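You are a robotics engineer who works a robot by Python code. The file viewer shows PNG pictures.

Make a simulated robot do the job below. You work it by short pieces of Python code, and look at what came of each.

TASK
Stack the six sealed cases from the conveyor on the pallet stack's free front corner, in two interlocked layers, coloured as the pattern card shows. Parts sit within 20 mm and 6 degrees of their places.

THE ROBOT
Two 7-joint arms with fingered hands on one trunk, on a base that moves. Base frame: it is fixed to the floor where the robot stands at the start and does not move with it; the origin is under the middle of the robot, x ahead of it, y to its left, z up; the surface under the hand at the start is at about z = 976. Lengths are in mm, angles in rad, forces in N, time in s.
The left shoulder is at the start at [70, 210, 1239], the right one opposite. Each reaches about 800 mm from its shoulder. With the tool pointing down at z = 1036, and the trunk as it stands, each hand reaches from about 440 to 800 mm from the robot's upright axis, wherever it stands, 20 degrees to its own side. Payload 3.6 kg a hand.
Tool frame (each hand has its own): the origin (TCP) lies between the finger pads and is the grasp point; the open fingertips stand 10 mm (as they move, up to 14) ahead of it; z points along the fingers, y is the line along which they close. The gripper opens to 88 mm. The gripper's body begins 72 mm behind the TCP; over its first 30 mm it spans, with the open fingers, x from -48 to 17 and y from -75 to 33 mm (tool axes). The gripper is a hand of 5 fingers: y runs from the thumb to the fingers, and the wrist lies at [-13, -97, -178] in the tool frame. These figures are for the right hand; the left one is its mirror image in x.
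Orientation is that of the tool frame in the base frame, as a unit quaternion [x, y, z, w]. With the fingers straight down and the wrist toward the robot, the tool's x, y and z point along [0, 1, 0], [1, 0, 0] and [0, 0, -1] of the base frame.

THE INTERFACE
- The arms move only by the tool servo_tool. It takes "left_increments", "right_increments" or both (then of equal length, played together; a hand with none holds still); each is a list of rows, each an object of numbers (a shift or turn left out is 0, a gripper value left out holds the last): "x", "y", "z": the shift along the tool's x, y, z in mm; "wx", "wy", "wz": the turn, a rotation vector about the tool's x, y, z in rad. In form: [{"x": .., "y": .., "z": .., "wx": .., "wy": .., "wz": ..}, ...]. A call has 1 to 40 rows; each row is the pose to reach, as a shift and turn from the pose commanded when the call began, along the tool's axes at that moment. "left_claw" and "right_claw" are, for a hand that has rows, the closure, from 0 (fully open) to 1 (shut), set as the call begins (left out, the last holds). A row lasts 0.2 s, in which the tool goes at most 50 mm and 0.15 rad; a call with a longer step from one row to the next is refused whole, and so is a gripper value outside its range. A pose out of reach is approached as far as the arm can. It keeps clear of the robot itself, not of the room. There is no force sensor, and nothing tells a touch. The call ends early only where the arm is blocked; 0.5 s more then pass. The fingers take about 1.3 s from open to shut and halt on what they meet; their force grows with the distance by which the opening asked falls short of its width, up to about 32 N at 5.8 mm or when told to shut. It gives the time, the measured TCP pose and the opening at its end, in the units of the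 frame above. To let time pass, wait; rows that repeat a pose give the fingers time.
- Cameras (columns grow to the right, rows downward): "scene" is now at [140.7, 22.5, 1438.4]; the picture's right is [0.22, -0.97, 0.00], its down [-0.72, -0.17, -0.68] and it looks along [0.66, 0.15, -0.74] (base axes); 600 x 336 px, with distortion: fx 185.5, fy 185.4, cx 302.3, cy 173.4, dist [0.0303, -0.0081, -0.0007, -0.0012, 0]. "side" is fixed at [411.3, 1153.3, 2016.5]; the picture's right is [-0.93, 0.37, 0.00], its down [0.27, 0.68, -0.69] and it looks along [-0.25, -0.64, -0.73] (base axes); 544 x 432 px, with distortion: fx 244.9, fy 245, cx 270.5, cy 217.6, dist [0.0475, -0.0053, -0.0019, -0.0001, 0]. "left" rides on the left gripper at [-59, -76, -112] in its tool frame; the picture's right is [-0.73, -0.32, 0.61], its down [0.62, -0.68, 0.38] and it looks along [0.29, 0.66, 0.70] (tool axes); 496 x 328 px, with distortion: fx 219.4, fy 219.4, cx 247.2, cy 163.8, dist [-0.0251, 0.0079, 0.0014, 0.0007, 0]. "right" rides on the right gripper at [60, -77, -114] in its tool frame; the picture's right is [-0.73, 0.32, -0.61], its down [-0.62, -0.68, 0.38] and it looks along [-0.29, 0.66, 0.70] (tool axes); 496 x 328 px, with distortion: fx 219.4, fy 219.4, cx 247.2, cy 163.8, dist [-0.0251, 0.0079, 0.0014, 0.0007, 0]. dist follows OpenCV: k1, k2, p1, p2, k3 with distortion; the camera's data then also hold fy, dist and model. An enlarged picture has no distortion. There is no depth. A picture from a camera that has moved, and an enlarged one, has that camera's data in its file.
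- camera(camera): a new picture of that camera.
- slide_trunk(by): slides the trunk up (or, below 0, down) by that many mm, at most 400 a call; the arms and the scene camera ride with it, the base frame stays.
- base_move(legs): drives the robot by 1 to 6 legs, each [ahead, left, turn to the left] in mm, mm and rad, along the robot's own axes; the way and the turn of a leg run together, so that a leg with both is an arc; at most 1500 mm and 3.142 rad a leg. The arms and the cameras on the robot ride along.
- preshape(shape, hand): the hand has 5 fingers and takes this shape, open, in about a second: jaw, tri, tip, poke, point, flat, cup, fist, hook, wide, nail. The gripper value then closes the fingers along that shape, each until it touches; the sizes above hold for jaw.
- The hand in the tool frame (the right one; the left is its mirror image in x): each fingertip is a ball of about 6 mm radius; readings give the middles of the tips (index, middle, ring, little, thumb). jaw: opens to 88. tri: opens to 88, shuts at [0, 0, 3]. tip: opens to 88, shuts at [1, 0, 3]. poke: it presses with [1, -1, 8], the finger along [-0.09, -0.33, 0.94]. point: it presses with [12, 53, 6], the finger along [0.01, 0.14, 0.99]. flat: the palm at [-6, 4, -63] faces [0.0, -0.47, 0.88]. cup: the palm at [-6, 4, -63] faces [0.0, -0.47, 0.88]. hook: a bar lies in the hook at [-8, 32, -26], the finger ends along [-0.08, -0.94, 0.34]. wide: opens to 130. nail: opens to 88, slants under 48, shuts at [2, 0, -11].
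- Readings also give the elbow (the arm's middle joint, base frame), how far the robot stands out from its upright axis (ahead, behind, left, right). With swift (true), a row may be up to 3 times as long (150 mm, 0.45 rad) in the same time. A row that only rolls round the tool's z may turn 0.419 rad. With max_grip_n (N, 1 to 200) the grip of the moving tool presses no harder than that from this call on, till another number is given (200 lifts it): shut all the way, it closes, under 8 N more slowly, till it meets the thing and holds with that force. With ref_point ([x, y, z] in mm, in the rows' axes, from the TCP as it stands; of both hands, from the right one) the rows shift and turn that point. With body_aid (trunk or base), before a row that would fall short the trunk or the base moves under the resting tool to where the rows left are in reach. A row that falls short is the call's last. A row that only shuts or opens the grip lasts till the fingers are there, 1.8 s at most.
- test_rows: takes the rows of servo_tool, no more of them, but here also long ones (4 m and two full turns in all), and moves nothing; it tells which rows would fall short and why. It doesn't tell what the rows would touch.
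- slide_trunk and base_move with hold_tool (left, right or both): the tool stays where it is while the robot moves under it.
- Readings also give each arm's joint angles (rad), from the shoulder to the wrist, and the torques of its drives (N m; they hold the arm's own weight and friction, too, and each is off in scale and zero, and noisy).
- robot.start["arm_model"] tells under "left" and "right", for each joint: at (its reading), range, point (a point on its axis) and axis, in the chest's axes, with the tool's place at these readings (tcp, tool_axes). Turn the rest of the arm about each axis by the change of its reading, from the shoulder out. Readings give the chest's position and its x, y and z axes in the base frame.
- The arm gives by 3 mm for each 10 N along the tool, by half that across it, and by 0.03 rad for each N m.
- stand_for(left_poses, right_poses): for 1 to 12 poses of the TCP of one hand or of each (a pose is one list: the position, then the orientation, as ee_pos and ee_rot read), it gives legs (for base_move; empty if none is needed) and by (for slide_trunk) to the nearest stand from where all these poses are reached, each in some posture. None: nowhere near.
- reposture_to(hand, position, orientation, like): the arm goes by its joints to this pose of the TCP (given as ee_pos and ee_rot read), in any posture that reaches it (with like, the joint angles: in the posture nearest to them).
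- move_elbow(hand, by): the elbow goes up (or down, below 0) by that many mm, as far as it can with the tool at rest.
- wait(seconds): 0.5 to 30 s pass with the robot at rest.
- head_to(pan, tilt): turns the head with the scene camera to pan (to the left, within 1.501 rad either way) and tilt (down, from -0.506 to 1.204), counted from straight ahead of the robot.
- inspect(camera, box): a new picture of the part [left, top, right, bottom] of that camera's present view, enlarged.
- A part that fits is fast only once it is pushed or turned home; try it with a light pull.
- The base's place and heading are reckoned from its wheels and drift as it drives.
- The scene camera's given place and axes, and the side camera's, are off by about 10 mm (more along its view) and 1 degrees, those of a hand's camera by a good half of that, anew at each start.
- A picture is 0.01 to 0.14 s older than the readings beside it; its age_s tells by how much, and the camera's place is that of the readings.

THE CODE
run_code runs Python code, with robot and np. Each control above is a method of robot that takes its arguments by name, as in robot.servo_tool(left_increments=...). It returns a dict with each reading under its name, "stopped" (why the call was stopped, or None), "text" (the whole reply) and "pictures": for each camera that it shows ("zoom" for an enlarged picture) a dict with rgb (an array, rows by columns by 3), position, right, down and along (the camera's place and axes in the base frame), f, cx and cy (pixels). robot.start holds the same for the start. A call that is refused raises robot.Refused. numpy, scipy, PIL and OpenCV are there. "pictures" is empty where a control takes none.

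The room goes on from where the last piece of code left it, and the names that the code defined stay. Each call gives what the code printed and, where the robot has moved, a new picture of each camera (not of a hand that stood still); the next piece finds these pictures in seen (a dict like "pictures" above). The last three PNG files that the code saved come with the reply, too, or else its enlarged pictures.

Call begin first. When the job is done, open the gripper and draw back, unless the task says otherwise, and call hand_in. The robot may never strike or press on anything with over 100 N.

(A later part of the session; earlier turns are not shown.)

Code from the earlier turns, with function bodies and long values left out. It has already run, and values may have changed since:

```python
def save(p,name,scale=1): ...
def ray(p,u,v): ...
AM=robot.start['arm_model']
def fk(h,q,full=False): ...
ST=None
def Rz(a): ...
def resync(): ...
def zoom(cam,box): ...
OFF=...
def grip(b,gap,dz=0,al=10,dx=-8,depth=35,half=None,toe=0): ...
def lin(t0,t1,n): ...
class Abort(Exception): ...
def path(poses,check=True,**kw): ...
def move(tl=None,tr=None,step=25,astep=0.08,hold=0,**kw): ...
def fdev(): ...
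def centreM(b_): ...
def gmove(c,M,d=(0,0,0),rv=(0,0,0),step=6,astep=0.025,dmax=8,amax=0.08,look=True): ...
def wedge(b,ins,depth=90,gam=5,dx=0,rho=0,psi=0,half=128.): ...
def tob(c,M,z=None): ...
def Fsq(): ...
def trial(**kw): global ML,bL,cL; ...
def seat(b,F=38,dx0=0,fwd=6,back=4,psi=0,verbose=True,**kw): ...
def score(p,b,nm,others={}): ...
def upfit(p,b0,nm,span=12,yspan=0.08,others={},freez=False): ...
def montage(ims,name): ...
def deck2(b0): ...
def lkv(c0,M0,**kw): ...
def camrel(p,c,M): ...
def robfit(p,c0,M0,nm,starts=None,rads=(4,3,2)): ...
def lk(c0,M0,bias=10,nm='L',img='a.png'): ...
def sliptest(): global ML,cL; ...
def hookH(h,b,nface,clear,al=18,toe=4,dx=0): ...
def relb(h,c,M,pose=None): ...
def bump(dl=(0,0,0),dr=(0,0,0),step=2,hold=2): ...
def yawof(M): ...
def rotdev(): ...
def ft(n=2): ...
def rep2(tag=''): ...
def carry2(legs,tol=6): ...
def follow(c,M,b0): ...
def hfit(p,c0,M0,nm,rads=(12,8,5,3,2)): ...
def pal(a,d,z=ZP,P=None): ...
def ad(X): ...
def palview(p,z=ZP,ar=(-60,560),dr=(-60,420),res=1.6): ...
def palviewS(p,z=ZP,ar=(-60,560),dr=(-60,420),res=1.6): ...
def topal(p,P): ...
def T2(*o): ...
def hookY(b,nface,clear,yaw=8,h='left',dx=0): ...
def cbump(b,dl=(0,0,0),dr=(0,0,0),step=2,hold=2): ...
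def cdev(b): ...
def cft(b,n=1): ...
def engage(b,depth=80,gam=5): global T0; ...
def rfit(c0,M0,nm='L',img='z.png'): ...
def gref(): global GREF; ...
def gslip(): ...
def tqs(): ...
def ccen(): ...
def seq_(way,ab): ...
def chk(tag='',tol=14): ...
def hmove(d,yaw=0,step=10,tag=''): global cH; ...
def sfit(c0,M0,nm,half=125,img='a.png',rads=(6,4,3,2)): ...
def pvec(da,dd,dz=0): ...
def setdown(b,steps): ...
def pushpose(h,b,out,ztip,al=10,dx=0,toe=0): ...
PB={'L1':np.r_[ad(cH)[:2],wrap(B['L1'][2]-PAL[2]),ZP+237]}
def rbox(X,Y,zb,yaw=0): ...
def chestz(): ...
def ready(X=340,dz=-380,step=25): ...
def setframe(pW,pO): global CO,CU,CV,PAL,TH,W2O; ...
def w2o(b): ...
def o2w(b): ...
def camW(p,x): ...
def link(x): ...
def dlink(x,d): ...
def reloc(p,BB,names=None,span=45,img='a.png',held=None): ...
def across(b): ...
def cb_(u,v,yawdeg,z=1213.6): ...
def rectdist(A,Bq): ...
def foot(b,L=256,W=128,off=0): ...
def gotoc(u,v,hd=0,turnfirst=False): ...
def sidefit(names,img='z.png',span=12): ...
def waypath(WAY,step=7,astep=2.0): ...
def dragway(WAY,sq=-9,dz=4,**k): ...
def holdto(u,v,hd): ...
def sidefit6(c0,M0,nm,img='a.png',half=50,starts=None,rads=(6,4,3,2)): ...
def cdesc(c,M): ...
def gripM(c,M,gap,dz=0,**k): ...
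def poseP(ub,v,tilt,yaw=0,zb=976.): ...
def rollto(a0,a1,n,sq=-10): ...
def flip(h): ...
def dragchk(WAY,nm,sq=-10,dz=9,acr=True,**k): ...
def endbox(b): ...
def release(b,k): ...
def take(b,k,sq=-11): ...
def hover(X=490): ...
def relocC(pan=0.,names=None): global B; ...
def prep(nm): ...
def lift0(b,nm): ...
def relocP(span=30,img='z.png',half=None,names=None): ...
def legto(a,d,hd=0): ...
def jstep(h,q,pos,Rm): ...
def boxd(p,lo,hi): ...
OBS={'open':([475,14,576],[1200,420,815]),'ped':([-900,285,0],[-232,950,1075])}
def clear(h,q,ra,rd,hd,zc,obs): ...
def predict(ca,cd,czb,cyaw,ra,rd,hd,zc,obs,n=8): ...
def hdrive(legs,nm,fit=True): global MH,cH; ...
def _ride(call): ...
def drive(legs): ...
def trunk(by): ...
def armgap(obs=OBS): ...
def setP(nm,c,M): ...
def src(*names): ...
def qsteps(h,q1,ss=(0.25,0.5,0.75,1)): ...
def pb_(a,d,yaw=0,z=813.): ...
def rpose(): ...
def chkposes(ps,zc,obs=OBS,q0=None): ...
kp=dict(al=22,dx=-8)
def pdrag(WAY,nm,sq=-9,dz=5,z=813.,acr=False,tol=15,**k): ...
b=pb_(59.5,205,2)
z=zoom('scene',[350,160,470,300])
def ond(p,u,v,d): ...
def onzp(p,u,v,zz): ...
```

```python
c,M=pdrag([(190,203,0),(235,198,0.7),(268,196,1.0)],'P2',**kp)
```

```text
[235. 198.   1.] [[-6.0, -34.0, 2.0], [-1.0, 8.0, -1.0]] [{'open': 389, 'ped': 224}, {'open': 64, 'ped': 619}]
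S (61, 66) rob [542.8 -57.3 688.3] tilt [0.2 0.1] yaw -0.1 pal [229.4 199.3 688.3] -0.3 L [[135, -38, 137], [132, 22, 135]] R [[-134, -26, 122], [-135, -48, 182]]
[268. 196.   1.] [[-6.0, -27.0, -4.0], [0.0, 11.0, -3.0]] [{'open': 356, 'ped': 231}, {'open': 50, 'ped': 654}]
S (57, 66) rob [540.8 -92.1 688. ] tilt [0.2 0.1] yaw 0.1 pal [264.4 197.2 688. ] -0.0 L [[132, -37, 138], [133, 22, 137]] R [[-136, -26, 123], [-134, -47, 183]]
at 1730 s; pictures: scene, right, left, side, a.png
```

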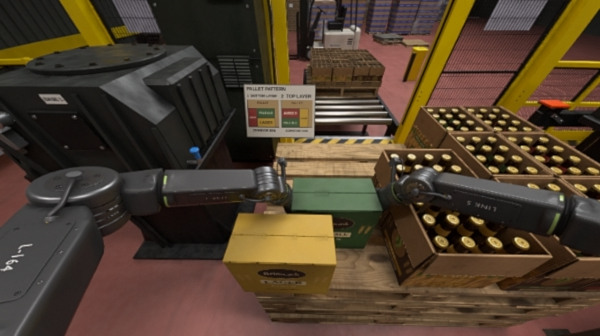

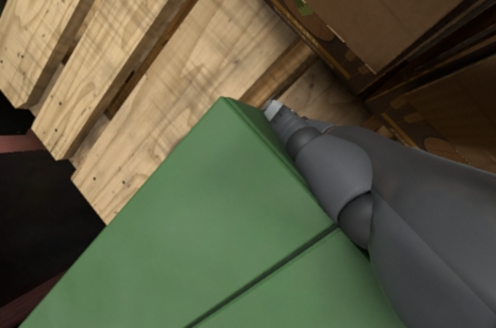

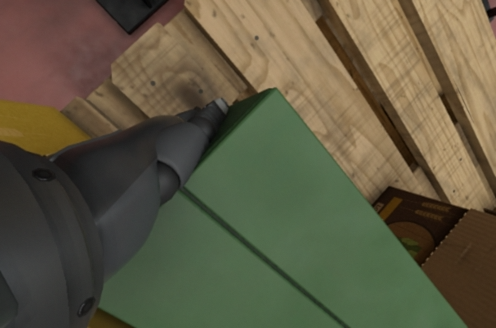

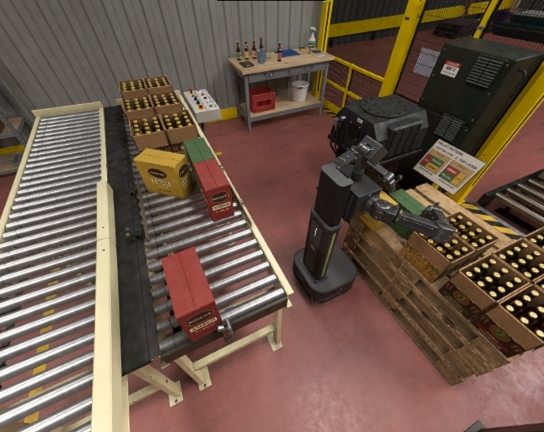

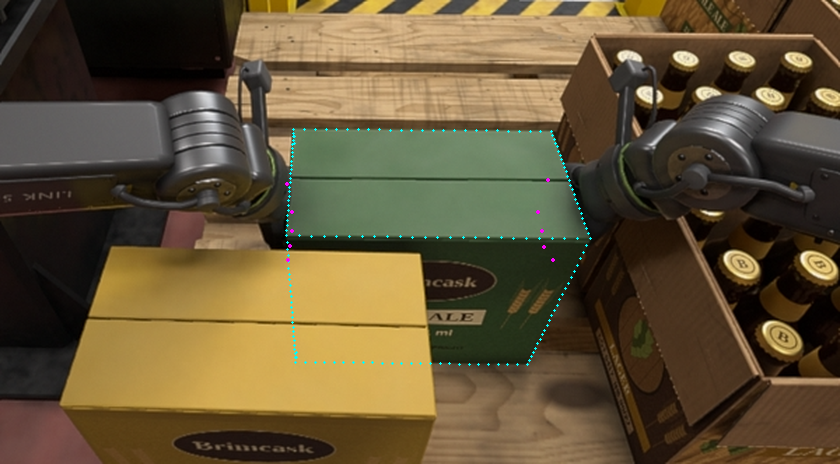

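```python
b=pb_(264.5,196,0.7)
move(*grip(b,-3,dz=3,**kp),step=3);move(*grip(b,10,**kp),step=5,hold=1);resync();move(*grip(b,10,dz=160,**kp),step=20,hold=1)
c,M=sfit(c,M,'P');setP('P2',c,M)
drive([legto(190,-400,0)])
relocP();print(rpose())
cL,ML=sfit(*centreM(pb_(PB['L1'][0],PB['L1'][1],-0.7,809)),'L')
```

```text
S (64, 67) rob [539.2 -89.9 690. ] tilt [0.2 0.1] yaw 0.4 pal [263.2 195.5 690. ] 0.1 L [[145, -38, 291], [145, 20, 289]] R [[-149, -27, 272], [-146, -48, 333]]
base [-378.1  275.1] -169.08
reloc (88, 94) [-0.2  1.  -0.1]
(np.float64(192.67492650633807), np.float64(-399.35512312712206), np.float64(0.41539591047175))
S (77, 79) rob [452.7  71.1 690.9] tilt [ 0. -0.] yaw -1.2 pal [118.3  52.8 690.9] -0.8 L [[-16, -125, 290], [-17, -67, 288]] R [[-308, -118, 274], [-304, -139, 334]]
at 1738 s; pictures: scene, right, left, side, z.png, a.png
```

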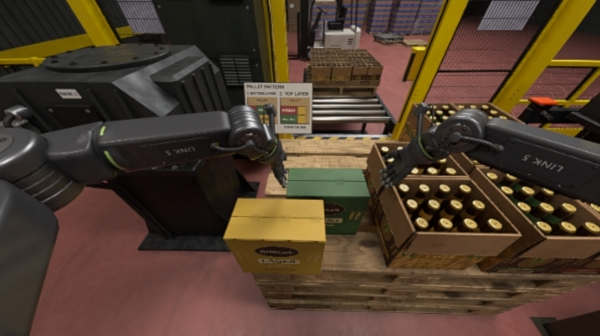

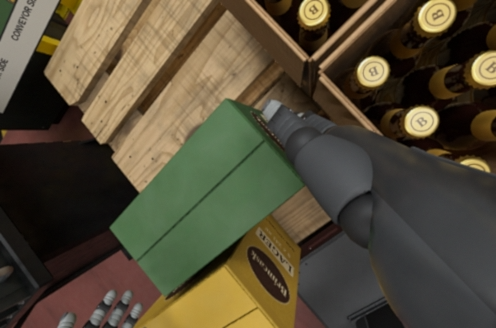

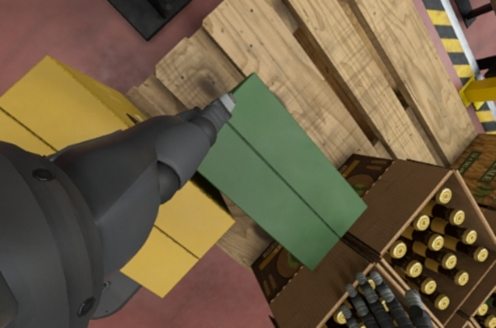

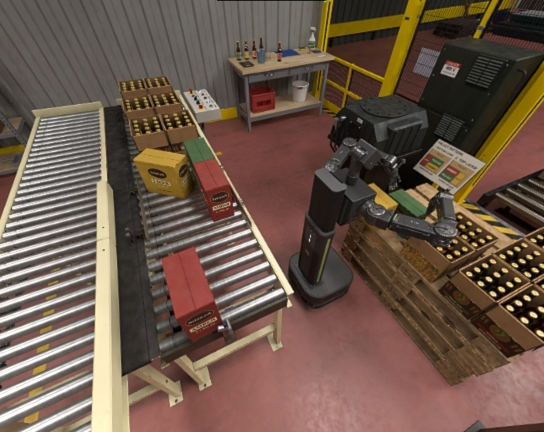

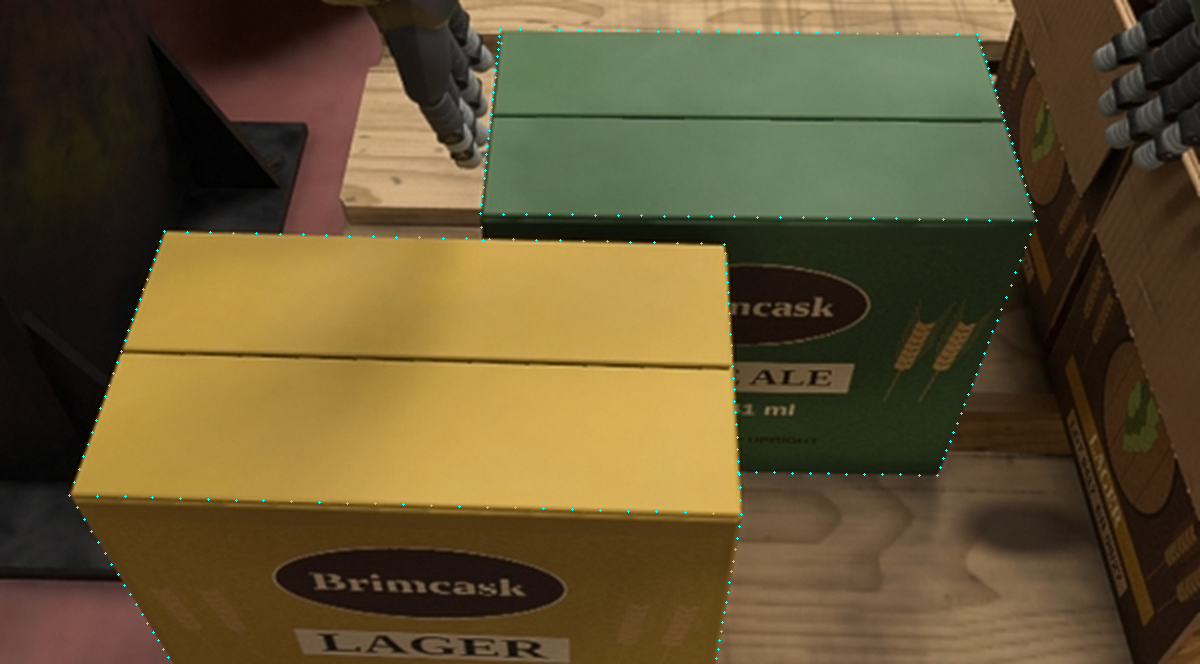

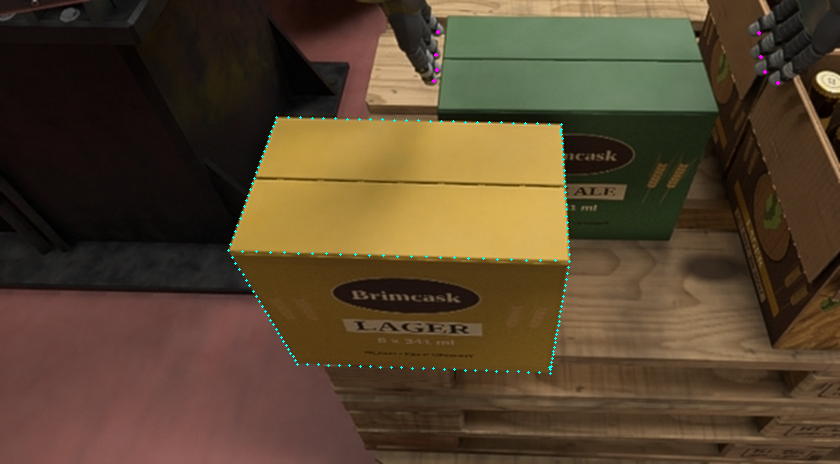

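```python
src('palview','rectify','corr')
z=zoom('scene',[215,150,455,300]);save(z,'z.png',2)
palview(z,z=572.,ar=(-80,620),dr=(-80,420),res=1.6)
```

```text
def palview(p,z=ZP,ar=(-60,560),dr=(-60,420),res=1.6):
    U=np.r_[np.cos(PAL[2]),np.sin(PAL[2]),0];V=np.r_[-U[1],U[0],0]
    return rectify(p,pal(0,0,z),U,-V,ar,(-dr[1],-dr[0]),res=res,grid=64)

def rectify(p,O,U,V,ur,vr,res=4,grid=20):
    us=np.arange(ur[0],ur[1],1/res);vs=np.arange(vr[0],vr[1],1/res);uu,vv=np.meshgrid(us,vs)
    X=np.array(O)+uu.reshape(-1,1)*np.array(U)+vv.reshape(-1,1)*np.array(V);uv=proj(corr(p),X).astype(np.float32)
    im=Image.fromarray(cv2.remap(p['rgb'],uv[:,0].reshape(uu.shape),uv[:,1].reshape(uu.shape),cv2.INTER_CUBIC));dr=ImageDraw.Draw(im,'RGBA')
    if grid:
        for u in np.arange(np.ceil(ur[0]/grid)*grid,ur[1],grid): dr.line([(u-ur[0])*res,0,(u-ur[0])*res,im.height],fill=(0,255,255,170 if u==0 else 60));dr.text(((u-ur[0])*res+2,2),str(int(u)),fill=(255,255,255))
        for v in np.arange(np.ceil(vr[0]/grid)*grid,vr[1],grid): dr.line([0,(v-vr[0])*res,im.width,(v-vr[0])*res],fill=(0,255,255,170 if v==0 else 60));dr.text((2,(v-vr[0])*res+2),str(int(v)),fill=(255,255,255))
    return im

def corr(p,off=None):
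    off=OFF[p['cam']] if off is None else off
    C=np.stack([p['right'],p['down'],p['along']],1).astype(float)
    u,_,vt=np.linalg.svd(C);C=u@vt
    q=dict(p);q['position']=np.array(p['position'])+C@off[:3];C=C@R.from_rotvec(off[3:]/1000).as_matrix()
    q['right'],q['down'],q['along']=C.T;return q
at 1738 s; pictures: z.png
```

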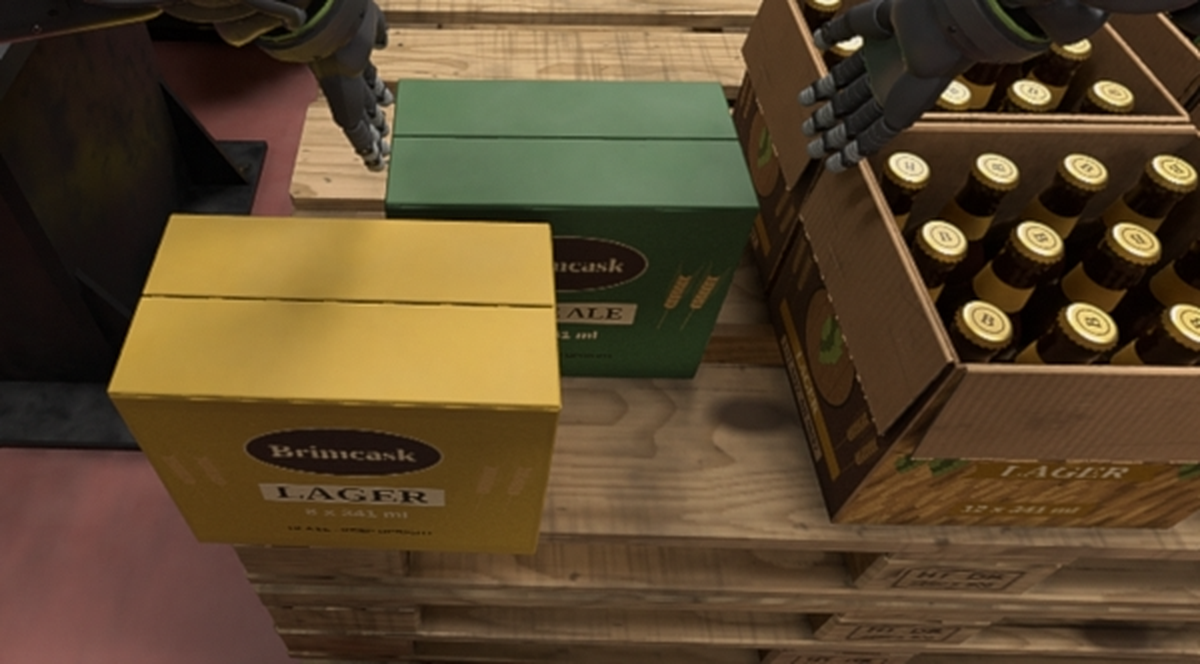

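```python
palview(z,z=572.,ar=(-80,620),dr=(-80,480),res=1.6).save('a.png');print(OFF)
```

```text
{'scene': array([  0.19,  -9.8 ,  17.66,  -5.51, -13.07,  -8.24]), 'left': array([  0.22,   0.7 , -13.9 ,   3.83,   5.52,   2.98]), 'right': array([ -3.69,  -4.66, -13.11, -22.34,  -1.05, -10.7 ]), 'side': array([ 6.18, -0.5 , -4.46, -5.49, -8.67, -1.92]), 'none': array([0., 0., 0., 0., 0., 0.])}
at 1738 s; pictures: a.png
```

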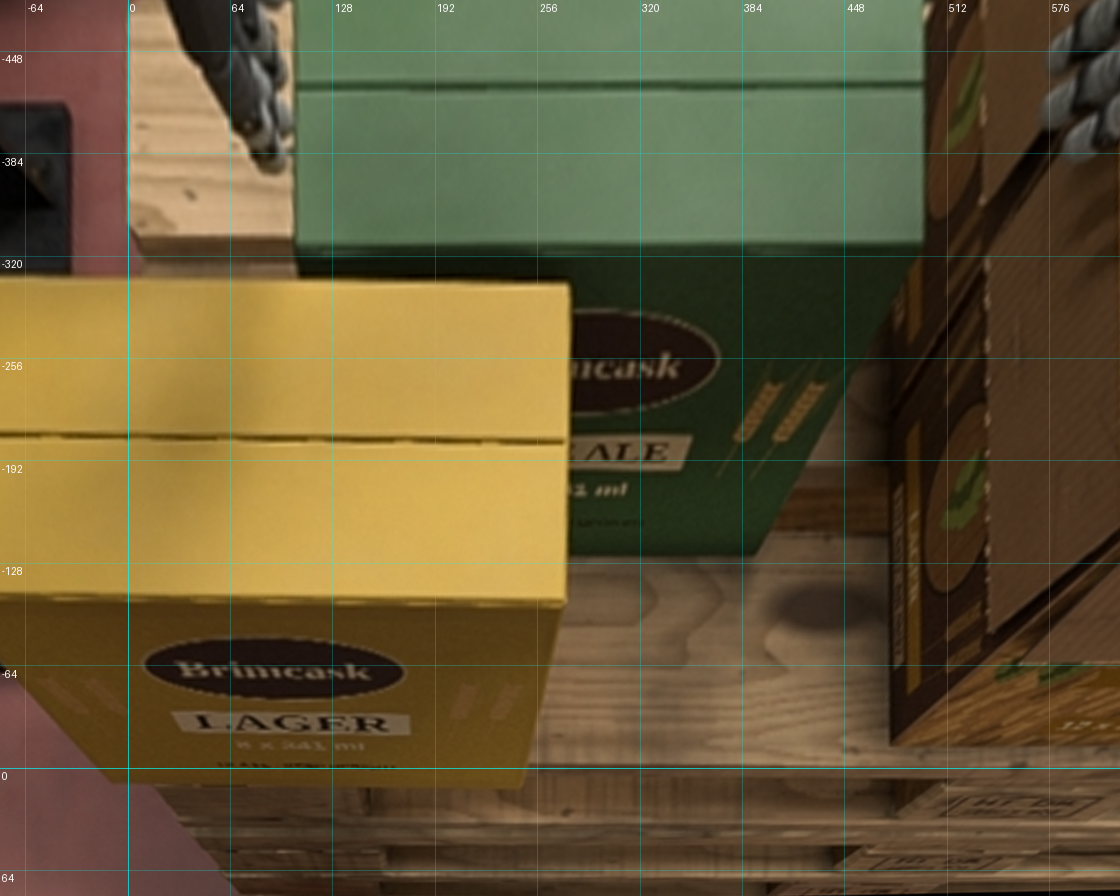

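```python
kl=dict(al=22,dx=-15)
b=pb_(118.3,52.8,-0.8)
move(*grip(b,14,dz=160,**kl),step=20,hold=1);move(*grip(b,14,**kl),step=15,hold=2);print(fdev(),armgap());resync()
move(*grip(b,-9,**kl),step=4,hold=2);print(fdev())
c,M=pdrag([(118.3,52.8,-0.8),(180,56,0),(240,60,0.3),(268,64,0.5)],'L1',**kl)
```

```text
[[-0.0, -4.0, -2.0], [-10.0, -3.0, 10.0]] [{'open': 520, 'ped': 286}, {'open': 99, 'ped': 581}]
[[-7.0, -14.0, -1.0], [-3.0, 19.0, 2.0]]
[180  56   0] [[-3.0, -30.0, 4.0], [2.0, 10.0, 4.0]] [{'open': 444, 'ped': 324}, {'open': 93, 'ped': 620}]
S (74, 78) rob [454.1  14.9 689.7] tilt [ 0.1 -0.1] yaw -0.7 pal [174.4  54.7 689.7] -0.3 L [[132, -34, 135], [131, 25, 131]] R [[-138, -19, 119], [-138, -41, 180]]
[240.  60.   0.] [[-5.0, -31.0, 0.0], [2.0, 9.0, 0.0]] [{'open': 386, 'ped': 328}, {'open': 64, 'ped': 672}]
S (71, 74) rob [457.6 -45.  689.5] tilt [ 0.1 -0.1] yaw -0.9 pal [234.3  58.6 689.5] -0.5 L [[132, -32, 135], [132, 27, 133]] R [[-138, -21, 120], [-135, -43, 181]]
[268.  64.   0.] [[-5.0, -32.0, 1.0], [4.0, 8.0, 3.0]] [{'open': 359, 'ped': 324}, {'open': 53, 'ped': 696}]
S (68, 76) rob [461.6 -73.6 689.6] tilt [ 0.1 -0.2] yaw -0.7 pal [262.9  62.8 689.6] -0.3 L [[134, -34, 136], [132, 26, 132]] R [[-137, -19, 119], [-135, -40, 180]]
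at 1755 s; pictures: scene, right, left, side, a.png
```

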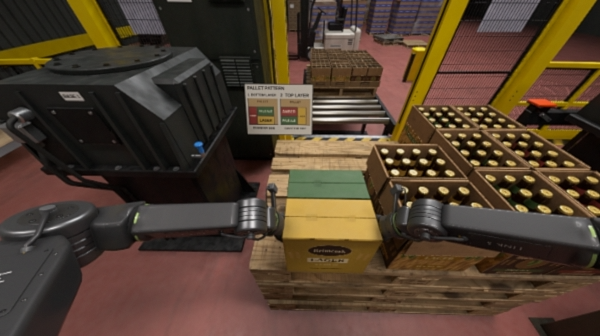

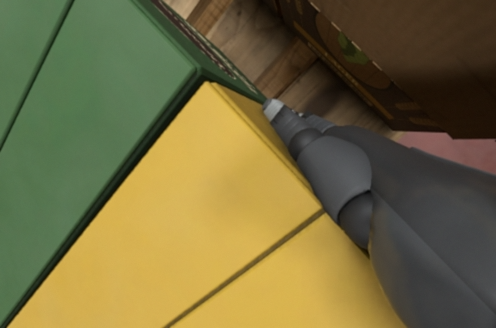

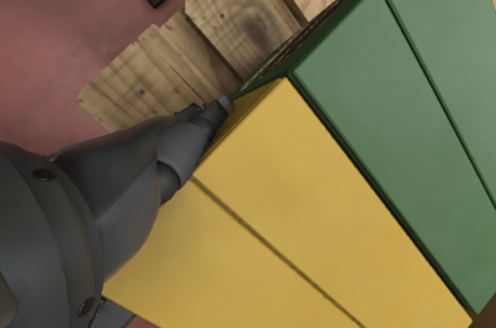

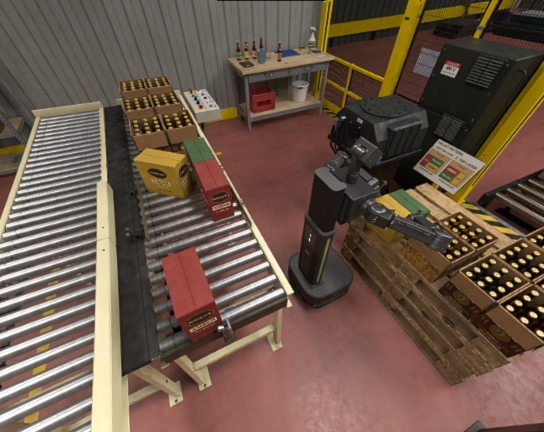

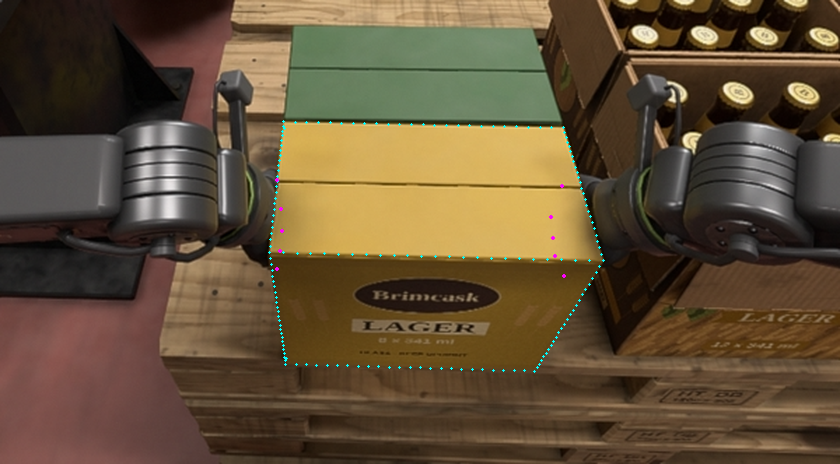

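```python
c,M=pdrag([(268,64,0.5),(270,68,0.6)],'L1',**kl)
b=pb_(266,67,0.5)
move(*grip(b,-3,dz=3,**kl),step=3);move(*grip(b,8,**kl),step=5,hold=1);resync();move(*grip(b,8,dz=160,**kl),step=20,hold=1)
trunk(200);resync()
c,M=sfit(c,M,'L');setP('L1',c,M);relocP();print(PB,rpose())
```

```text
[270.  68.   1.] [[-4.0, -26.0, -1.0], [6.0, 6.0, -2.0]] [{'open': 355, 'ped': 323}, {'open': 52, 'ped': 696}]
S (71, 79) rob [463.3 -76.5 689.5] tilt [ 0.  -0.1] yaw -0.5 pal [265.8  64.3 689.5] -0.1 L [[132, -35, 136], [133, 25, 134]] R [[-135, -20, 121], [-133, -42, 182]]
S (76, 77) rob [462.2 -76.1 689.8] tilt [ 0.  -0.3] yaw -0.3 pal [265.4  63.4 689.8] 0.1 L [[144, -35, 491], [144, 25, 488]] R [[-145, -23, 475], [-142, -45, 536]]
reloc (61, 74) [-0.8 -1.7  0.4]
{'L1': array([265.42,  63.4 ,  -3.14, 813.  ]), 'P2': array([263.16, 195.5 ,  -3.14, 813.  ])} (np.float64(190.93072055365008), np.float64(-398.5731258055907), np.float64(0.20424537986296268))
at 1765 s; pictures: scene, right, left, side, a.png, z.png
```

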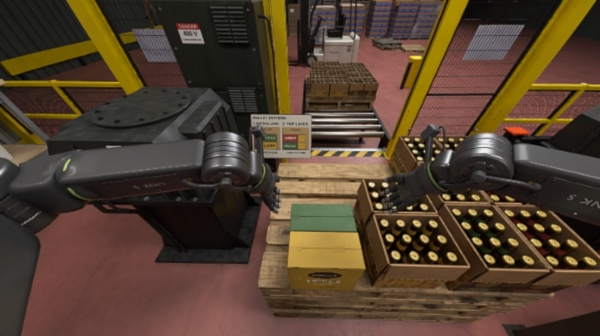

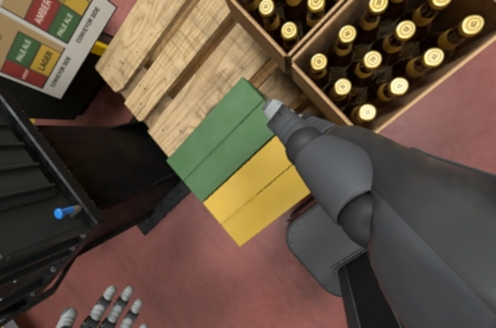

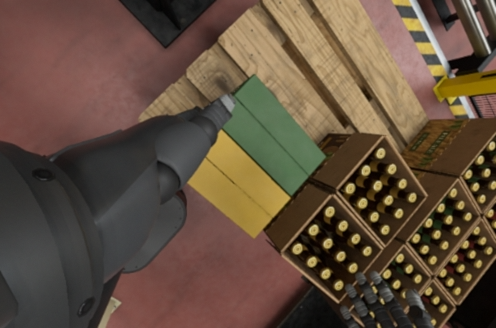

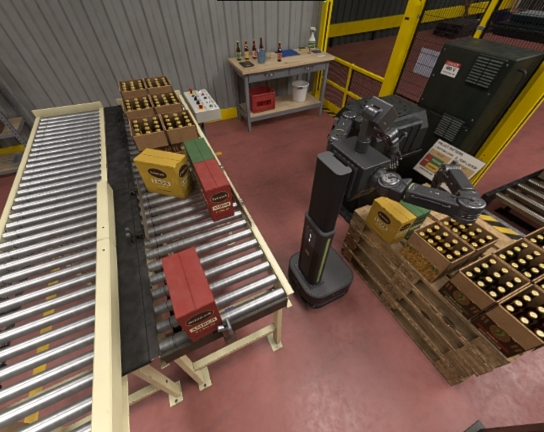

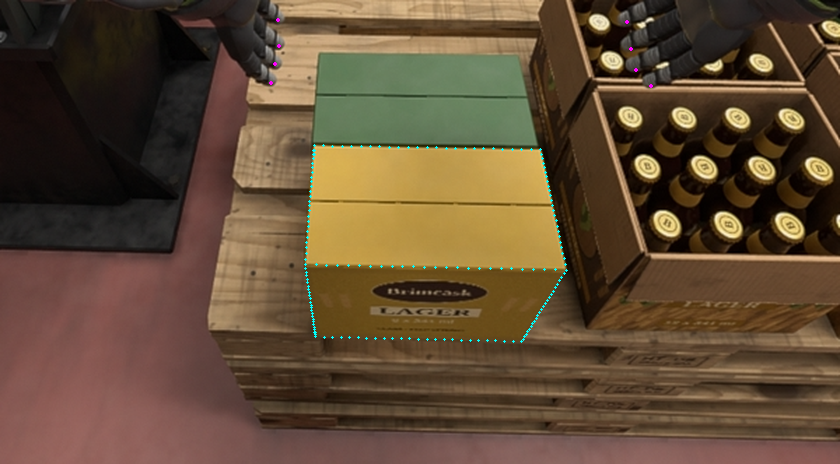

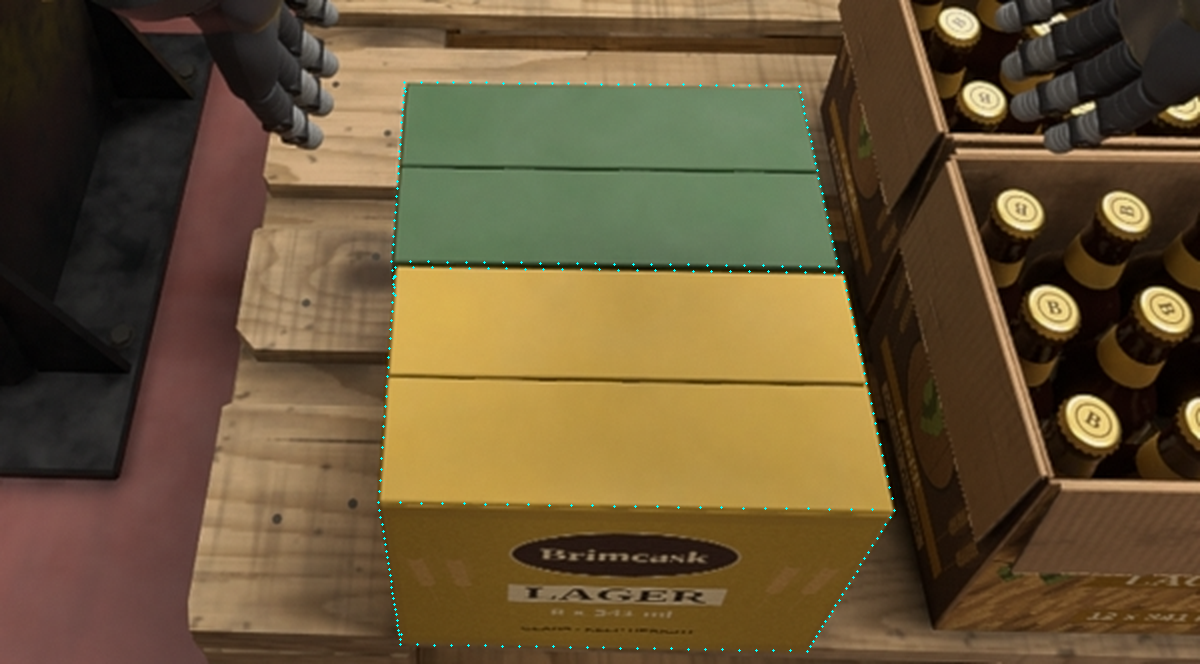

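```python
for h in ('left','right'):
    print(h,np.array(AM[h]['range']).round(2).tolist());print(fk(h,np.zeros(7),True)[2].round(0).tolist(),fk(h,np.zeros(7))[0].round(0),fk(h,np.zeros(7))[1].round(2).tolist())
b0_=np.array([0,0,np.pi/2,237.])
HL=hookY(b0_,2,-3);WR=wedge(b0_,6,depth=80,gam=5,dx=-2,rho=2)[1]
for h,t in (('left',HL),('right',WR)):
    s=-1 if h=='right' else 1
    print(h,t[0].round(0),'wrist',(t[0]+t[1]@[13*s,-97,-178]).round(0),'cam',(t[0]+t[1]@[-60*s,-77,-113]).round(0),t[1].round(2).tolist())
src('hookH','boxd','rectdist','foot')
```

```text
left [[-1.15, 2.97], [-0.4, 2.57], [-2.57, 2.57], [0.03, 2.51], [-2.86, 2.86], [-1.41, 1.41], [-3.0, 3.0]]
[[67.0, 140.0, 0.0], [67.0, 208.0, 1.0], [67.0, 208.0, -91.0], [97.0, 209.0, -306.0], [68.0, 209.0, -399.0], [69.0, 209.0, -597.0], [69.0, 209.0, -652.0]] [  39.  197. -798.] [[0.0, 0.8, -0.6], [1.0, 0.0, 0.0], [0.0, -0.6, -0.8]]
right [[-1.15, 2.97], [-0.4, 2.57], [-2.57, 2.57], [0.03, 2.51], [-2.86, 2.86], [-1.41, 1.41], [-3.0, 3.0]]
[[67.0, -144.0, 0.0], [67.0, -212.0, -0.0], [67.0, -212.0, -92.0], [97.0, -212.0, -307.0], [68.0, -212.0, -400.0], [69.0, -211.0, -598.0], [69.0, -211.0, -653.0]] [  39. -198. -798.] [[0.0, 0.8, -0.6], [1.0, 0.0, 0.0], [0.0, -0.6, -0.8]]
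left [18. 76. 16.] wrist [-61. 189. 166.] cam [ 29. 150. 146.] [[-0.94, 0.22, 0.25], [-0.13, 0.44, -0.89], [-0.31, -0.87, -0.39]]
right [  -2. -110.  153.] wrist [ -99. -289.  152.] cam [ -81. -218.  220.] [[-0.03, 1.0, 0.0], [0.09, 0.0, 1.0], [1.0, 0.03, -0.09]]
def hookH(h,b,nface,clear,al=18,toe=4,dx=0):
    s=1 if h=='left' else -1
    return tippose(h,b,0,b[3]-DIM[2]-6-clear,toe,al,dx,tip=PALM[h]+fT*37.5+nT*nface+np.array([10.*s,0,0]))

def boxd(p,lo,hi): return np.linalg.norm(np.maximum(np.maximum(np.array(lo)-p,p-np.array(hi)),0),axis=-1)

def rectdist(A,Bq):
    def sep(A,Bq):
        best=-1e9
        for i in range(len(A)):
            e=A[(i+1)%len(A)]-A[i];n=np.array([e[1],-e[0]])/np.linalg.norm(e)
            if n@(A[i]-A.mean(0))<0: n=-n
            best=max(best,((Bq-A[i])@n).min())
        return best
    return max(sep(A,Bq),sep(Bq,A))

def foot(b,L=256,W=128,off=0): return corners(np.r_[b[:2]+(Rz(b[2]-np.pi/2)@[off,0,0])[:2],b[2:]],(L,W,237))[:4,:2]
at 1765 s; pictures: none, as the robot has not moved
```

```python
RG={h:np.array(AM[h]['range']) for h in ('left','right')}
def handsat(ca,cd,czb,cyaw):
    Rr=Rz(np.pi/2+np.radians(cyaw));return [(Rr@t[0]+[ca,cd,czb],Rr@t[1]) for t in (HL,WR)]
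def armsol(h,pose,ra,rd,hd,zc,nphi=24):
    """all elbow swivels: returns (bend, elbow, wrist) in pallet coords"""
    Rr=Rz(np.pi/2+np.radians(hd));S=Rr@[67,210 if h=='left' else -212,0]+[ra,rd,zc]
    p0,M0,P0,_=fk(h,np.zeros(7),True);wl=M0.T@(P0[5]-p0);ax=M0.T@np.array([0,0,-1.])
    W=pose[0]+pose[1]@wl;hdir=pose[1]@ax;D=np.linalg.norm(W-S);l1,l2=308.,292.
    if D>l1+l2-8 or D<230: return None
    n=(W-S)/D;x=(D*D+l1*l1-l2*l2)/(2*D);r=np.sqrt(l1*l1-x*x);e1=np.array([0,0,1.])-n*n[2];e1/=np.linalg.norm(e1);e2=np.cross(n,e1)
    ph=np.linspace(-np.pi,np.pi,nphi,endpoint=False);E=S+n*x+r*(np.cos(ph)[:,None]*e1+np.sin(ph)[:,None]*e2)
    return np.arccos(np.clip((W-E)@hdir/l2,-1,1)),E,W,S,D
def segclear(S,E,W,obs):
    t=np.linspace(0,1,10)[None,:,None];seg=np.concatenate([S+(E[:,None]-S)*t,E[:,None]+(W-E[:,None])*t],1)
    return np.min([boxd(seg,*v).min(1) for v in obs.values()],0)-50
def search(ca,cd,czb,cyaw,obs,stands,zcs,top=8):
    hs=handsat(ca,cd,czb,cyaw);res=[]
    for ra,rd,hd in stands:
        for zc in zcs:
            o=[]
            for h,t in zip(('left','right'),hs):
                s=armsol(h,t,ra,rd,hd,zc)
                if s is None: break
                cl=segclear(s[3],s[1],s[2],obs);ok=cl>10
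                if not ok.any(): break
                i=np.argmin(np.where(ok,s[0],9));o.append((round(s[0][i],2),int(s[4]),int(cl[i]),s[1][i].round(0).tolist()))
            if len(o)==2: res.append((max(o[0][0],o[1][0]),ra,rd,hd,zc,o))
    res.sort(key=lambda r:r[0])
    for r in res[:top]: print(r)
    return res
OB1=dict(OBS,stack=([135,0,576],[394,260,813]),pal=([0,0,0],[1200,800,576]))
stands=[(ra,-335,hd) for ra in range(-300,701,50) for hd in range(-30,91,10)]
r=search(50,72,590,90,OB1,stands,range(700,1301,100))
```

```text
(np.float64(2.43), 0, -335, 70, 900, [(np.float64(0.48), 484, 69, [92.0, -313.0, 971.0]), (np.float64(2.43), 517, 10, [-12.0, 194.0, 920.0])])
(np.float64(2.46), -50, -335, 70, 900, [(np.float64(0.62), 512, 69, [54.0, -322.0, 955.0]), (np.float64(2.46), 533, 12, [-22.0, 194.0, 911.0])])
(np.float64(2.46), 0, -335, 80, 900, [(np.float64(0.44), 486, 69, [107.0, -315.0, 970.0]), (np.float64(2.46), 531, 11, [-19.0, 193.0, 913.0])])
(np.float64(2.49), -100, -335, 60, 900, [(np.float64(0.83), 542, 69, [-5.0, -319.0, 932.0]), (np.float64(2.49), 542, 11, [-22.0, 189.0, 906.0])])
(np.float64(2.51), -100, -335, 70, 900, [(np.float64(0.78), 542, 69, [11.0, -327.0, 932.0]), (np.float64(2.51), 553, 13, [-30.0, 189.0, 897.0])])
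(np.float64(2.51), -50, -335, 80, 900, [(np.float64(0.57), 510, 69, [71.0, -325.0, 956.0]), (np.float64(2.51), 550, 12, [-28.0, 189.0, 900.0])])
(np.float64(2.53), 50, -335, 70, 900, [(np.float64(0.35), 461, 69, [126.0, -300.0, 982.0]), (np.float64(2.53), 506, 10, [-26.0, 183.0, 895.0])])
(np.float64(2.54), 0, -335, 60, 900, [(np.float64(0.5), 479, 69, [80.0, -308.0, 974.0]), (np.float64(2.54), 513, 10, [-26.0, 181.0, 892.0])])
at 1765 s; pictures: none, as the robot has not moved
```

```python
OB2=dict(OBS,stack=([0,0,576],[394,260,813]),top=([-70,0,813],[190,260,1050]),pal=([0,0,0],[1200,800,576]))
stands=[(ra,-335,hd) for ra in range(300,901,50) for hd in range(0,91,10)]
for cy in (50,60,70,80):
    print('top L',cy);r=search(320,55,830,cy,OB2,stands,range(900,1401,100),top=3)
OB3=dict(OBS,stack=([135,100,576],[394,360,813]),pal=([0,0,0],[1200,800,576]))
stands=[(ra,rd,hd) for ra in range(-400,101,50) for rd in (-350,-400) for hd in range(-60,1,10)]
print('bottom A');r=search(48,48,590,-30,OB3,stands,range(900,1301,100),top=4)
```

```text
top L 50
(np.float64(0.38), 700, -335, 50, 1000, [(np.float64(0.33), 421, 89, [289.0, -348.0, 1182.0]), (np.float64(0.38), 398, 117, [869.0, 167.0, 991.0])])
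(np.float64(0.4), 750, -335, 50, 1100, [(np.float64(0.28), 466, 89, [305.0, -323.0, 1205.0]), (np.float64(0.4), 441, 117, [865.0, 171.0, 1038.0])])
(np.float64(0.4), 750, -335, 60, 1100, [(np.float64(0.4), 504, 89, [331.0, -334.0, 1184.0]), (np.float64(0.38), 412, 117, [866.0, 176.0, 1038.0])])
top L 60
(np.float64(0.63), 750, -335, 60, 1000, [(np.float64(0.38), 463, 113, [388.0, -335.0, 1182.0]), (np.float64(0.63), 448, 117, [834.0, 188.0, 991.0])])
(np.float64(0.63), 800, -335, 60, 1000, [(np.float64(0.51), 497, 113, [392.0, -364.0, 1143.0]), (np.float64(0.63), 478, 117, [834.0, 190.0, 991.0])])
(np.float64(0.64), 750, -335, 70, 1000, [(np.float64(0.5), 501, 113, [408.0, -344.0, 1157.0]), (np.float64(0.64), 424, 117, [833.0, 186.0, 991.0])])
top L 70
(np.float64(0.92), 750, -335, 70, 1000, [(np.float64(0.35), 475, 137, [420.0, -347.0, 1174.0]), (np.float64(0.92), 475, 117, [786.0, 194.0, 991.0])])
(np.float64(0.92), 800, -335, 70, 1000, [(np.float64(0.47), 509, 137, [452.0, -347.0, 1151.0]), (np.float64(0.92), 503, 117, [786.0, 194.0, 991.0])])
(np.float64(0.92), 800, -335, 80, 1000, [(np.float64(0.61), 546, 137, [475.0, -352.0, 1117.0]), (np.float64(0.92), 482, 117, [786.0, 193.0, 991.0])])
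top L 80
(np.float64(1.2), 700, -335, 70, 1000, [(np.float64(0.17), 428, 160, [449.0, -314.0, 1208.0]), (np.float64(1.2), 498, 117, [730.0, 194.0, 991.0])])
(np.float64(1.2), 750, -335, 70, 1000, [(np.float64(0.26), 455, 160, [474.0, -315.0, 1193.0]), (np.float64(1.2), 524, 117, [729.0, 194.0, 991.0])])
(np.float64(1.21), 750, -335, 80, 1000, [(np.float64(0.37), 491, 160, [490.0, -327.0, 1169.0]), (np.float64(1.21), 505, 117, [729.0, 193.0, 991.0])])
bottom A
(np.float64(0.06), 0, -350, -50, 1000, [(np.float64(0.06), 345, 158, [-316.0, 56.0, 990.0]), (np.float64(0.06), 390, 196, [355.0, -454.0, 742.0])])
(np.float64(0.07), 0, -350, -40, 1000, [(np.float64(0.04), 353, 153, [-316.0, 72.0, 992.0]), (np.float64(0.07), 363, 196, [375.0, -445.0, 743.0])])
(np.float64(0.08), -50, -400, -40, 1000, [(np.float64(0.04), 390, 157, [-309.0, 60.0, 996.0]), (np.float64(0.08), 408, 196, [366.0, -447.0, 779.0])])
(np.float64(0.09), -150, -400, -30, 900, [(np.float64(0.09), 388, 160, [-289.0, 52.0, 1007.0]), (np.float64(0.08), 358, 196, [341.0, -458.0, 760.0])])
at 1765 s; pictures: none, as the robot has not moved
```

```python
def virt(pose,ra,rd,hd,zc):
    """a pallet-frame pose as seen in the chest's axes from a stand"""
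    Rr=Rz(-np.pi/2-np.radians(hd));return Rr@(pose[0]-[ra,rd,zc]),Rr@pose[1]
def gp_(a,d,yaw,gap,z=813.,**k): return grip(np.array([a,d,np.pi+np.radians(yaw),z]),gap,**k)
def follow_ik(h,poses,stand,q0,obs,n=4):
    q=np.array(q0,float);p0=fk(h,q)
    for t in poses:
        t=virt(t,*stand);mg=9
        for (tt,) in lin([p0],[t],n): q=jstep(h,q,*tt);mg=min(mg,np.min(np.minimum(q-RG[h][:,0],RG[h][:,1]-q)))
        p0=t;print(h[0],q.round(2).tolist(),'mg',round(float(mg),2),'err',round(float(np.linalg.norm(fk(h,q)[0]-t[0]))),*clear(h,q,*stand,obs))
    return q
kd=dict(al=40,dx=0,depth=147,half=130,toe=0)
for stand in ((-60,-380,-60,1000),(0,-380,-45,1000)):
    print(stand);follow_ik('right',[gp_(264,129.5,-90,30,dz=250,**kd)[1],gp_(264,129.5,-90,30,**kd)[1],gp_(264,229.5,-90,-14,**kd)[1]],stand,ST['right_joint angles'],OBS)
for stand in ((-335,-40,-90,1000),(-335,-60,-75,950)):
    print(stand);follow_ik('left',[gp_(264,229.5,-90,20,dz=250,**kd)[0],gp_(264,229.5,-90,20,**kd)[0],gp_(264,129.5,-90,-14,**kd)[0]],stand,ST['left_joint angles'],dict(OBS,A=([-20,-85,576],[112,175,813])))
t=gp_(264,129.5,-90,0,**kd)[1];print((t[0]+np.array(ST['right_fingertips'])@t[1].T).round(0),(t[0]+t[1]@[60,-77,-114]).round(0),(t[0]+t[1]@[-13,-97,-178]).round(0))
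```

```text
(-60, -380, -60, 1000)
r [1.84, -0.11, -1.74, 1.68, -2.12, 1.46, 0.66] mg -0.05 err 0 {'open': 331, 'ped': 497} [327.0, -331.0, 1077.0] [167.0, -92.0, 1021.0]
r [1.37, -0.25, -2.15, 1.38, -2.55, 1.23, 0.91] mg -0.0 err 0 {'open': 265, 'ped': 497} [299.0, -302.0, 927.0] [167.0, -92.0, 771.0]
r [1.05, -0.75, -2.1, 0.19, -2.37, 0.79, 0.31] mg -0.35 err 21 {'open': 251, 'ped': 429} [139.0, -246.0, 886.0] [172.0, 24.0, 777.0]
(0, -380, -45, 1000)
r [1.87, 0.04, -1.75, 1.91, -2.06, 1.67, 0.92] mg -0.26 err 0 {'open': 310, 'ped': 497} [396.0, -263.0, 1086.0] [167.0, -92.0, 1021.0]
r [1.41, -0.11, -2.18, 1.63, -2.51, 1.45, 1.17] mg -0.22 err 0 {'open': 221, 'ped': 497} [365.0, -232.0, 935.0] [167.0, -92.0, 771.0]
r [1.24, -0.48, -2.12, 0.7, -2.37, 1.13, 0.71] mg -0.08 err 0 {'open': 227, 'ped': 410} [253.0, -196.0, 901.0] [167.0, 52.0, 771.0]
(-335, -40, -90, 1000)
l [1.46, 1.18, -1.35, 1.28, -1.2, 1.0, -1.74] mg 0.4 err 0 {'open': 319, 'ped': -27, 'A': 232} [-124.0, 441.0, 992.0] [167.0, 441.0, 1021.0]
l [0.94, 0.94, -1.27, 0.91, -0.91, 0.67, -2.31] mg 0.55 err 0 {'open': 256, 'ped': -11, 'A': 177} [-98.0, 399.0, 887.0] [167.0, 441.0, 771.0]
l [1.12, 0.91, -1.62, 1.3, -1.34, 0.33, -1.62] mg 0.83 err 0 {'open': 255, 'ped': -3, 'A': 91} [-78.0, 392.0, 907.0] [167.0, 307.0, 771.0]
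(-335, -60, -75, 950)
l [1.57, 0.64, -1.24, 0.83, -1.26, 1.2, -1.87] mg 0.21 err 0 {'open': 319, 'ped': -32, 'A': 202} [-113.0, 383.0, 960.0] [167.0, 441.0, 1021.0]
l [1.16, 0.47, -1.16, 0.49, -1.15, 0.94, -2.35] mg 0.31 err 0 {'open': 256, 'ped': -9, 'A': 129} [-96.0, 338.0, 847.0] [167.0, 441.0, 771.0]
l [1.14, 0.55, -1.38, 1.08, -1.43, 0.64, -1.72] mg 0.58 err 0 {'open': 255, 'ped': -20, 'A': 87} [-113.0, 355.0, 840.0] [167.0, 307.0, 771.0]
[[334.  -7. 609.]
 [325. -10. 589.]
 [304.  -7. 583.]
 [277.  -7. 588.]
 [326.  -9. 654.]] [253. -15. 782.] [167. -62. 771.]
at 1765 s; pictures: none, as the robot has not moved
```

```python
ks=dict(al=22,dx=-8,depth=20,toe=3)
for stand in ((280,-335,0,1000),(280,-335,0,950)):
    print(stand)
    for i,h in enumerate(('left','right')):
        follow_ik(h,[gp_(263,196,0,10,dz=150,**ks)[i],gp_(263,196,0,10,**ks)[i],gp_(282,296,0,8,**ks)[i],gp_(282,296,0,8,dz=150,**ks)[i],gp_(265,64,0,8,**ks)[i]],stand,ST[h+'_joint angles'],OBS)
t=gp_(282,296,0,0,**ks)[1];print((t[0]+np.array(ST['right_fingertips'])@t[1].T).round(0),(t[0]+t[1]@[60,-77,-114]).round(0),(t[0]+t[1]@[-13,-97,-178]).round(0))
print(ST['stands out'])
```

```text
(280, -335, 0, 1000)
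l [1.62, 0.94, -1.42, 1.86, -1.47, 1.14, -0.73] mg 0.28 err 0 {'open': 438, 'ped': 256} [-158.0, -63.0, 1017.0] [56.0, 129.0, 1070.0]
l [1.36, 0.94, -1.56, 1.85, -1.71, 0.84, -0.75] mg 0.35 err 0 {'open': 380, 'ped': 257} [-158.0, -67.0, 959.0] [56.0, 129.0, 920.0]
l [1.37, 0.64, -1.5, 1.35, -1.53, 0.89, -1.03] mg 0.52 err 0 {'open': 360, 'ped': 233} [-89.0, -10.0, 950.0] [77.0, 229.0, 920.0]
l [1.62, 0.64, -1.42, 1.36, -1.42, 1.16, -0.97] mg 0.25 err 0 {'open': 421, 'ped': 232} [-89.0, -6.0, 1018.0] [77.0, 229.0, 1070.0]
l [1.3, 1.18, -1.59, 2.38, -2.04, 0.87, -0.37] mg 0.14 err 0 {'open': 376, 'ped': 334} [-201.0, -129.0, 962.0] [60.0, -3.0, 920.0]
r [1.91, 0.83, -1.78, 1.86, -1.37, 0.94, -0.66] mg 0.39 err 0 {'open': 203, 'ped': 667} [700.0, -52.0, 1070.0] [470.0, 129.0, 1070.0]
r [1.65, 0.81, -1.94, 1.85, -1.68, 0.66, -0.58] mg 0.55 err 0 {'open': 53, 'ped': 667} [695.0, -36.0, 1009.0] [470.0, 129.0, 920.0]
r [1.54, 0.63, -1.79, 1.35, -1.34, 0.75, -1.06] mg 0.66 err 0 {'open': 53, 'ped': 669} [651.0, -4.0, 986.0] [487.0, 229.0, 920.0]
r [1.79, 0.64, -1.7, 1.36, -1.23, 1.02, -1.01] mg 0.39 err 0 {'open': 186, 'ped': 669} [654.0, -11.0, 1054.0] [487.0, 229.0, 1070.0]
r [1.56, 1.03, -1.89, 2.38, -2.13, 0.81, -0.14] mg 0.14 err 0 {'open': 54, 'ped': 706} [742.0, -87.0, 990.0] [470.0, -3.0, 920.0]
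(280, -335, 0, 950)
l [1.7, 0.9, -1.37, 1.81, -1.4, 1.24, -0.73] mg 0.17 err 0 {'open': 438, 'ped': 256} [-152.0, -59.0, 985.0] [56.0, 129.0, 1070.0]
l [1.44, 0.95, -1.51, 1.88, -1.64, 0.95, -0.74] mg 0.25 err 0 {'open': 380, 'ped': 256} [-161.0, -67.0, 927.0] [56.0, 129.0, 920.0]
l [1.44, 0.66, -1.47, 1.38, -1.51, 0.99, -1.0] mg 0.43 err 0 {'open': 360, 'ped': 231} [-93.0, -9.0, 922.0] [77.0, 229.0, 920.0]
l [1.69, 0.61, -1.38, 1.3, -1.39, 1.26, -0.97] mg 0.16 err 0 {'open': 421, 'ped': 234} [-81.0, -3.0, 990.0] [77.0, 229.0, 1070.0]
l [1.42, 1.2, -1.53, 2.42, -1.86, 0.96, -0.39] mg 0.1 err 0 {'open': 376, 'ped': 334} [-203.0, -130.0, 931.0] [60.0, -3.0, 920.0]
r [1.99, 0.81, -1.73, 1.81, -1.28, 1.04, -0.68] mg 0.38 err 0 {'open': 180, 'ped': 667} [696.0, -55.0, 1039.0] [470.0, 129.0, 1070.0]
r [1.75, 0.83, -1.89, 1.88, -1.58, 0.75, -0.6] mg 0.45 err 0 {'open': 53, 'ped': 667} [700.0, -42.0, 981.0] [470.0, 129.0, 920.0]
r [1.64, 0.65, -1.78, 1.38, -1.31, 0.83, -1.03] mg 0.58 err 0 {'open': 53, 'ped': 669} [655.0, -7.0, 961.0] [487.0, 229.0, 920.0]
r [1.87, 0.62, -1.68, 1.3, -1.18, 1.12, -1.02] mg 0.3 err 0 {'open': 157, 'ped': 669} [647.0, -12.0, 1026.0] [487.0, 229.0, 1070.0]
r [1.73, 1.05, -1.87, 2.41, -1.94, 0.86, -0.18] mg 0.1 err 0 {'open': 54, 'ped': 706} [745.0, -92.0, 970.0] [470.0, -3.0, 920.0]
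[[412. 337. 717.]
 [415. 322. 701.]
 [412. 300. 702.]
 [413. 276. 715.]
 [416. 344. 762.]] [430. 314. 906.] [479. 229. 920.]
[517.0, 267.0, 466.0, 560.0]
at 1765 s; pictures: none, as the robot has not moved
```

```python
drive([legto(275,-338,0)]);relocP();print(rpose())
b=pb_(263.2,195.5,0)
move(*grip(b,12,dz=150+chestz()-1010,**ks),step=22,hold=1);trunk(1010-chestz());resync()
move(*grip(b,12,dz=150,**ks),step=20,hold=1);resync();move(*grip(b,12,**ks),step=15,hold=2);print(fdev(),armgap());resync()
move(*grip(b,-10,**ks),step=4,hold=2);print(fdev())
c,M=pdrag([(263.2,195.5,0),(268,215,0),(273,235,0)],'P2',sq=-10,dz=8,**ks)
```

```text
base [-454.4  348.1] -169.25
reloc (54, 69) [-0.2  0.4 -0.3]
(np.float64(277.2783013856965), np.float64(-336.9717315102554), np.float64(0.23212527275507355))
[[0.0, 0.0, 0.0], [1.0, -3.0, 1.0]] [{'open': 382, 'ped': 259}, {'open': 55, 'ped': 669}]
[[-3.0, -24.0, -3.0], [-7.0, 26.0, -1.0]]
[268 215   0] [[-0.0, -27.0, 6.0], [-5.0, 21.0, 7.0]] [{'open': 365, 'ped': 258}, {'open': 64, 'ped': 653}]
S (54, 55) rob [548.8  10.7 688.5] tilt [ 0.1 -0.2] yaw -0.5 pal [264.4 211.8 688.5] -0.2 L [[132, -40, 154], [130, 19, 151]] R [[-134, -27, 138], [-134, -51, 199]]
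[273 235   0] [[2.0, -30.0, 11.0], [-2.0, 23.0, 2.0]] [{'open': 358, 'ped': 253}, {'open': 64, 'ped': 655}]
S (57, 57) rob [567.9   4.5 688.1] tilt [-0. -0.] yaw -0.4 pal [270.5 230.9 688.1] -0.2 L [[132, -40, 154], [132, 17, 152]] R [[-134, -28, 140], [-135, -52, 201]]
at 1783 s; pictures: scene, right, left, side, z.png, a.png
```

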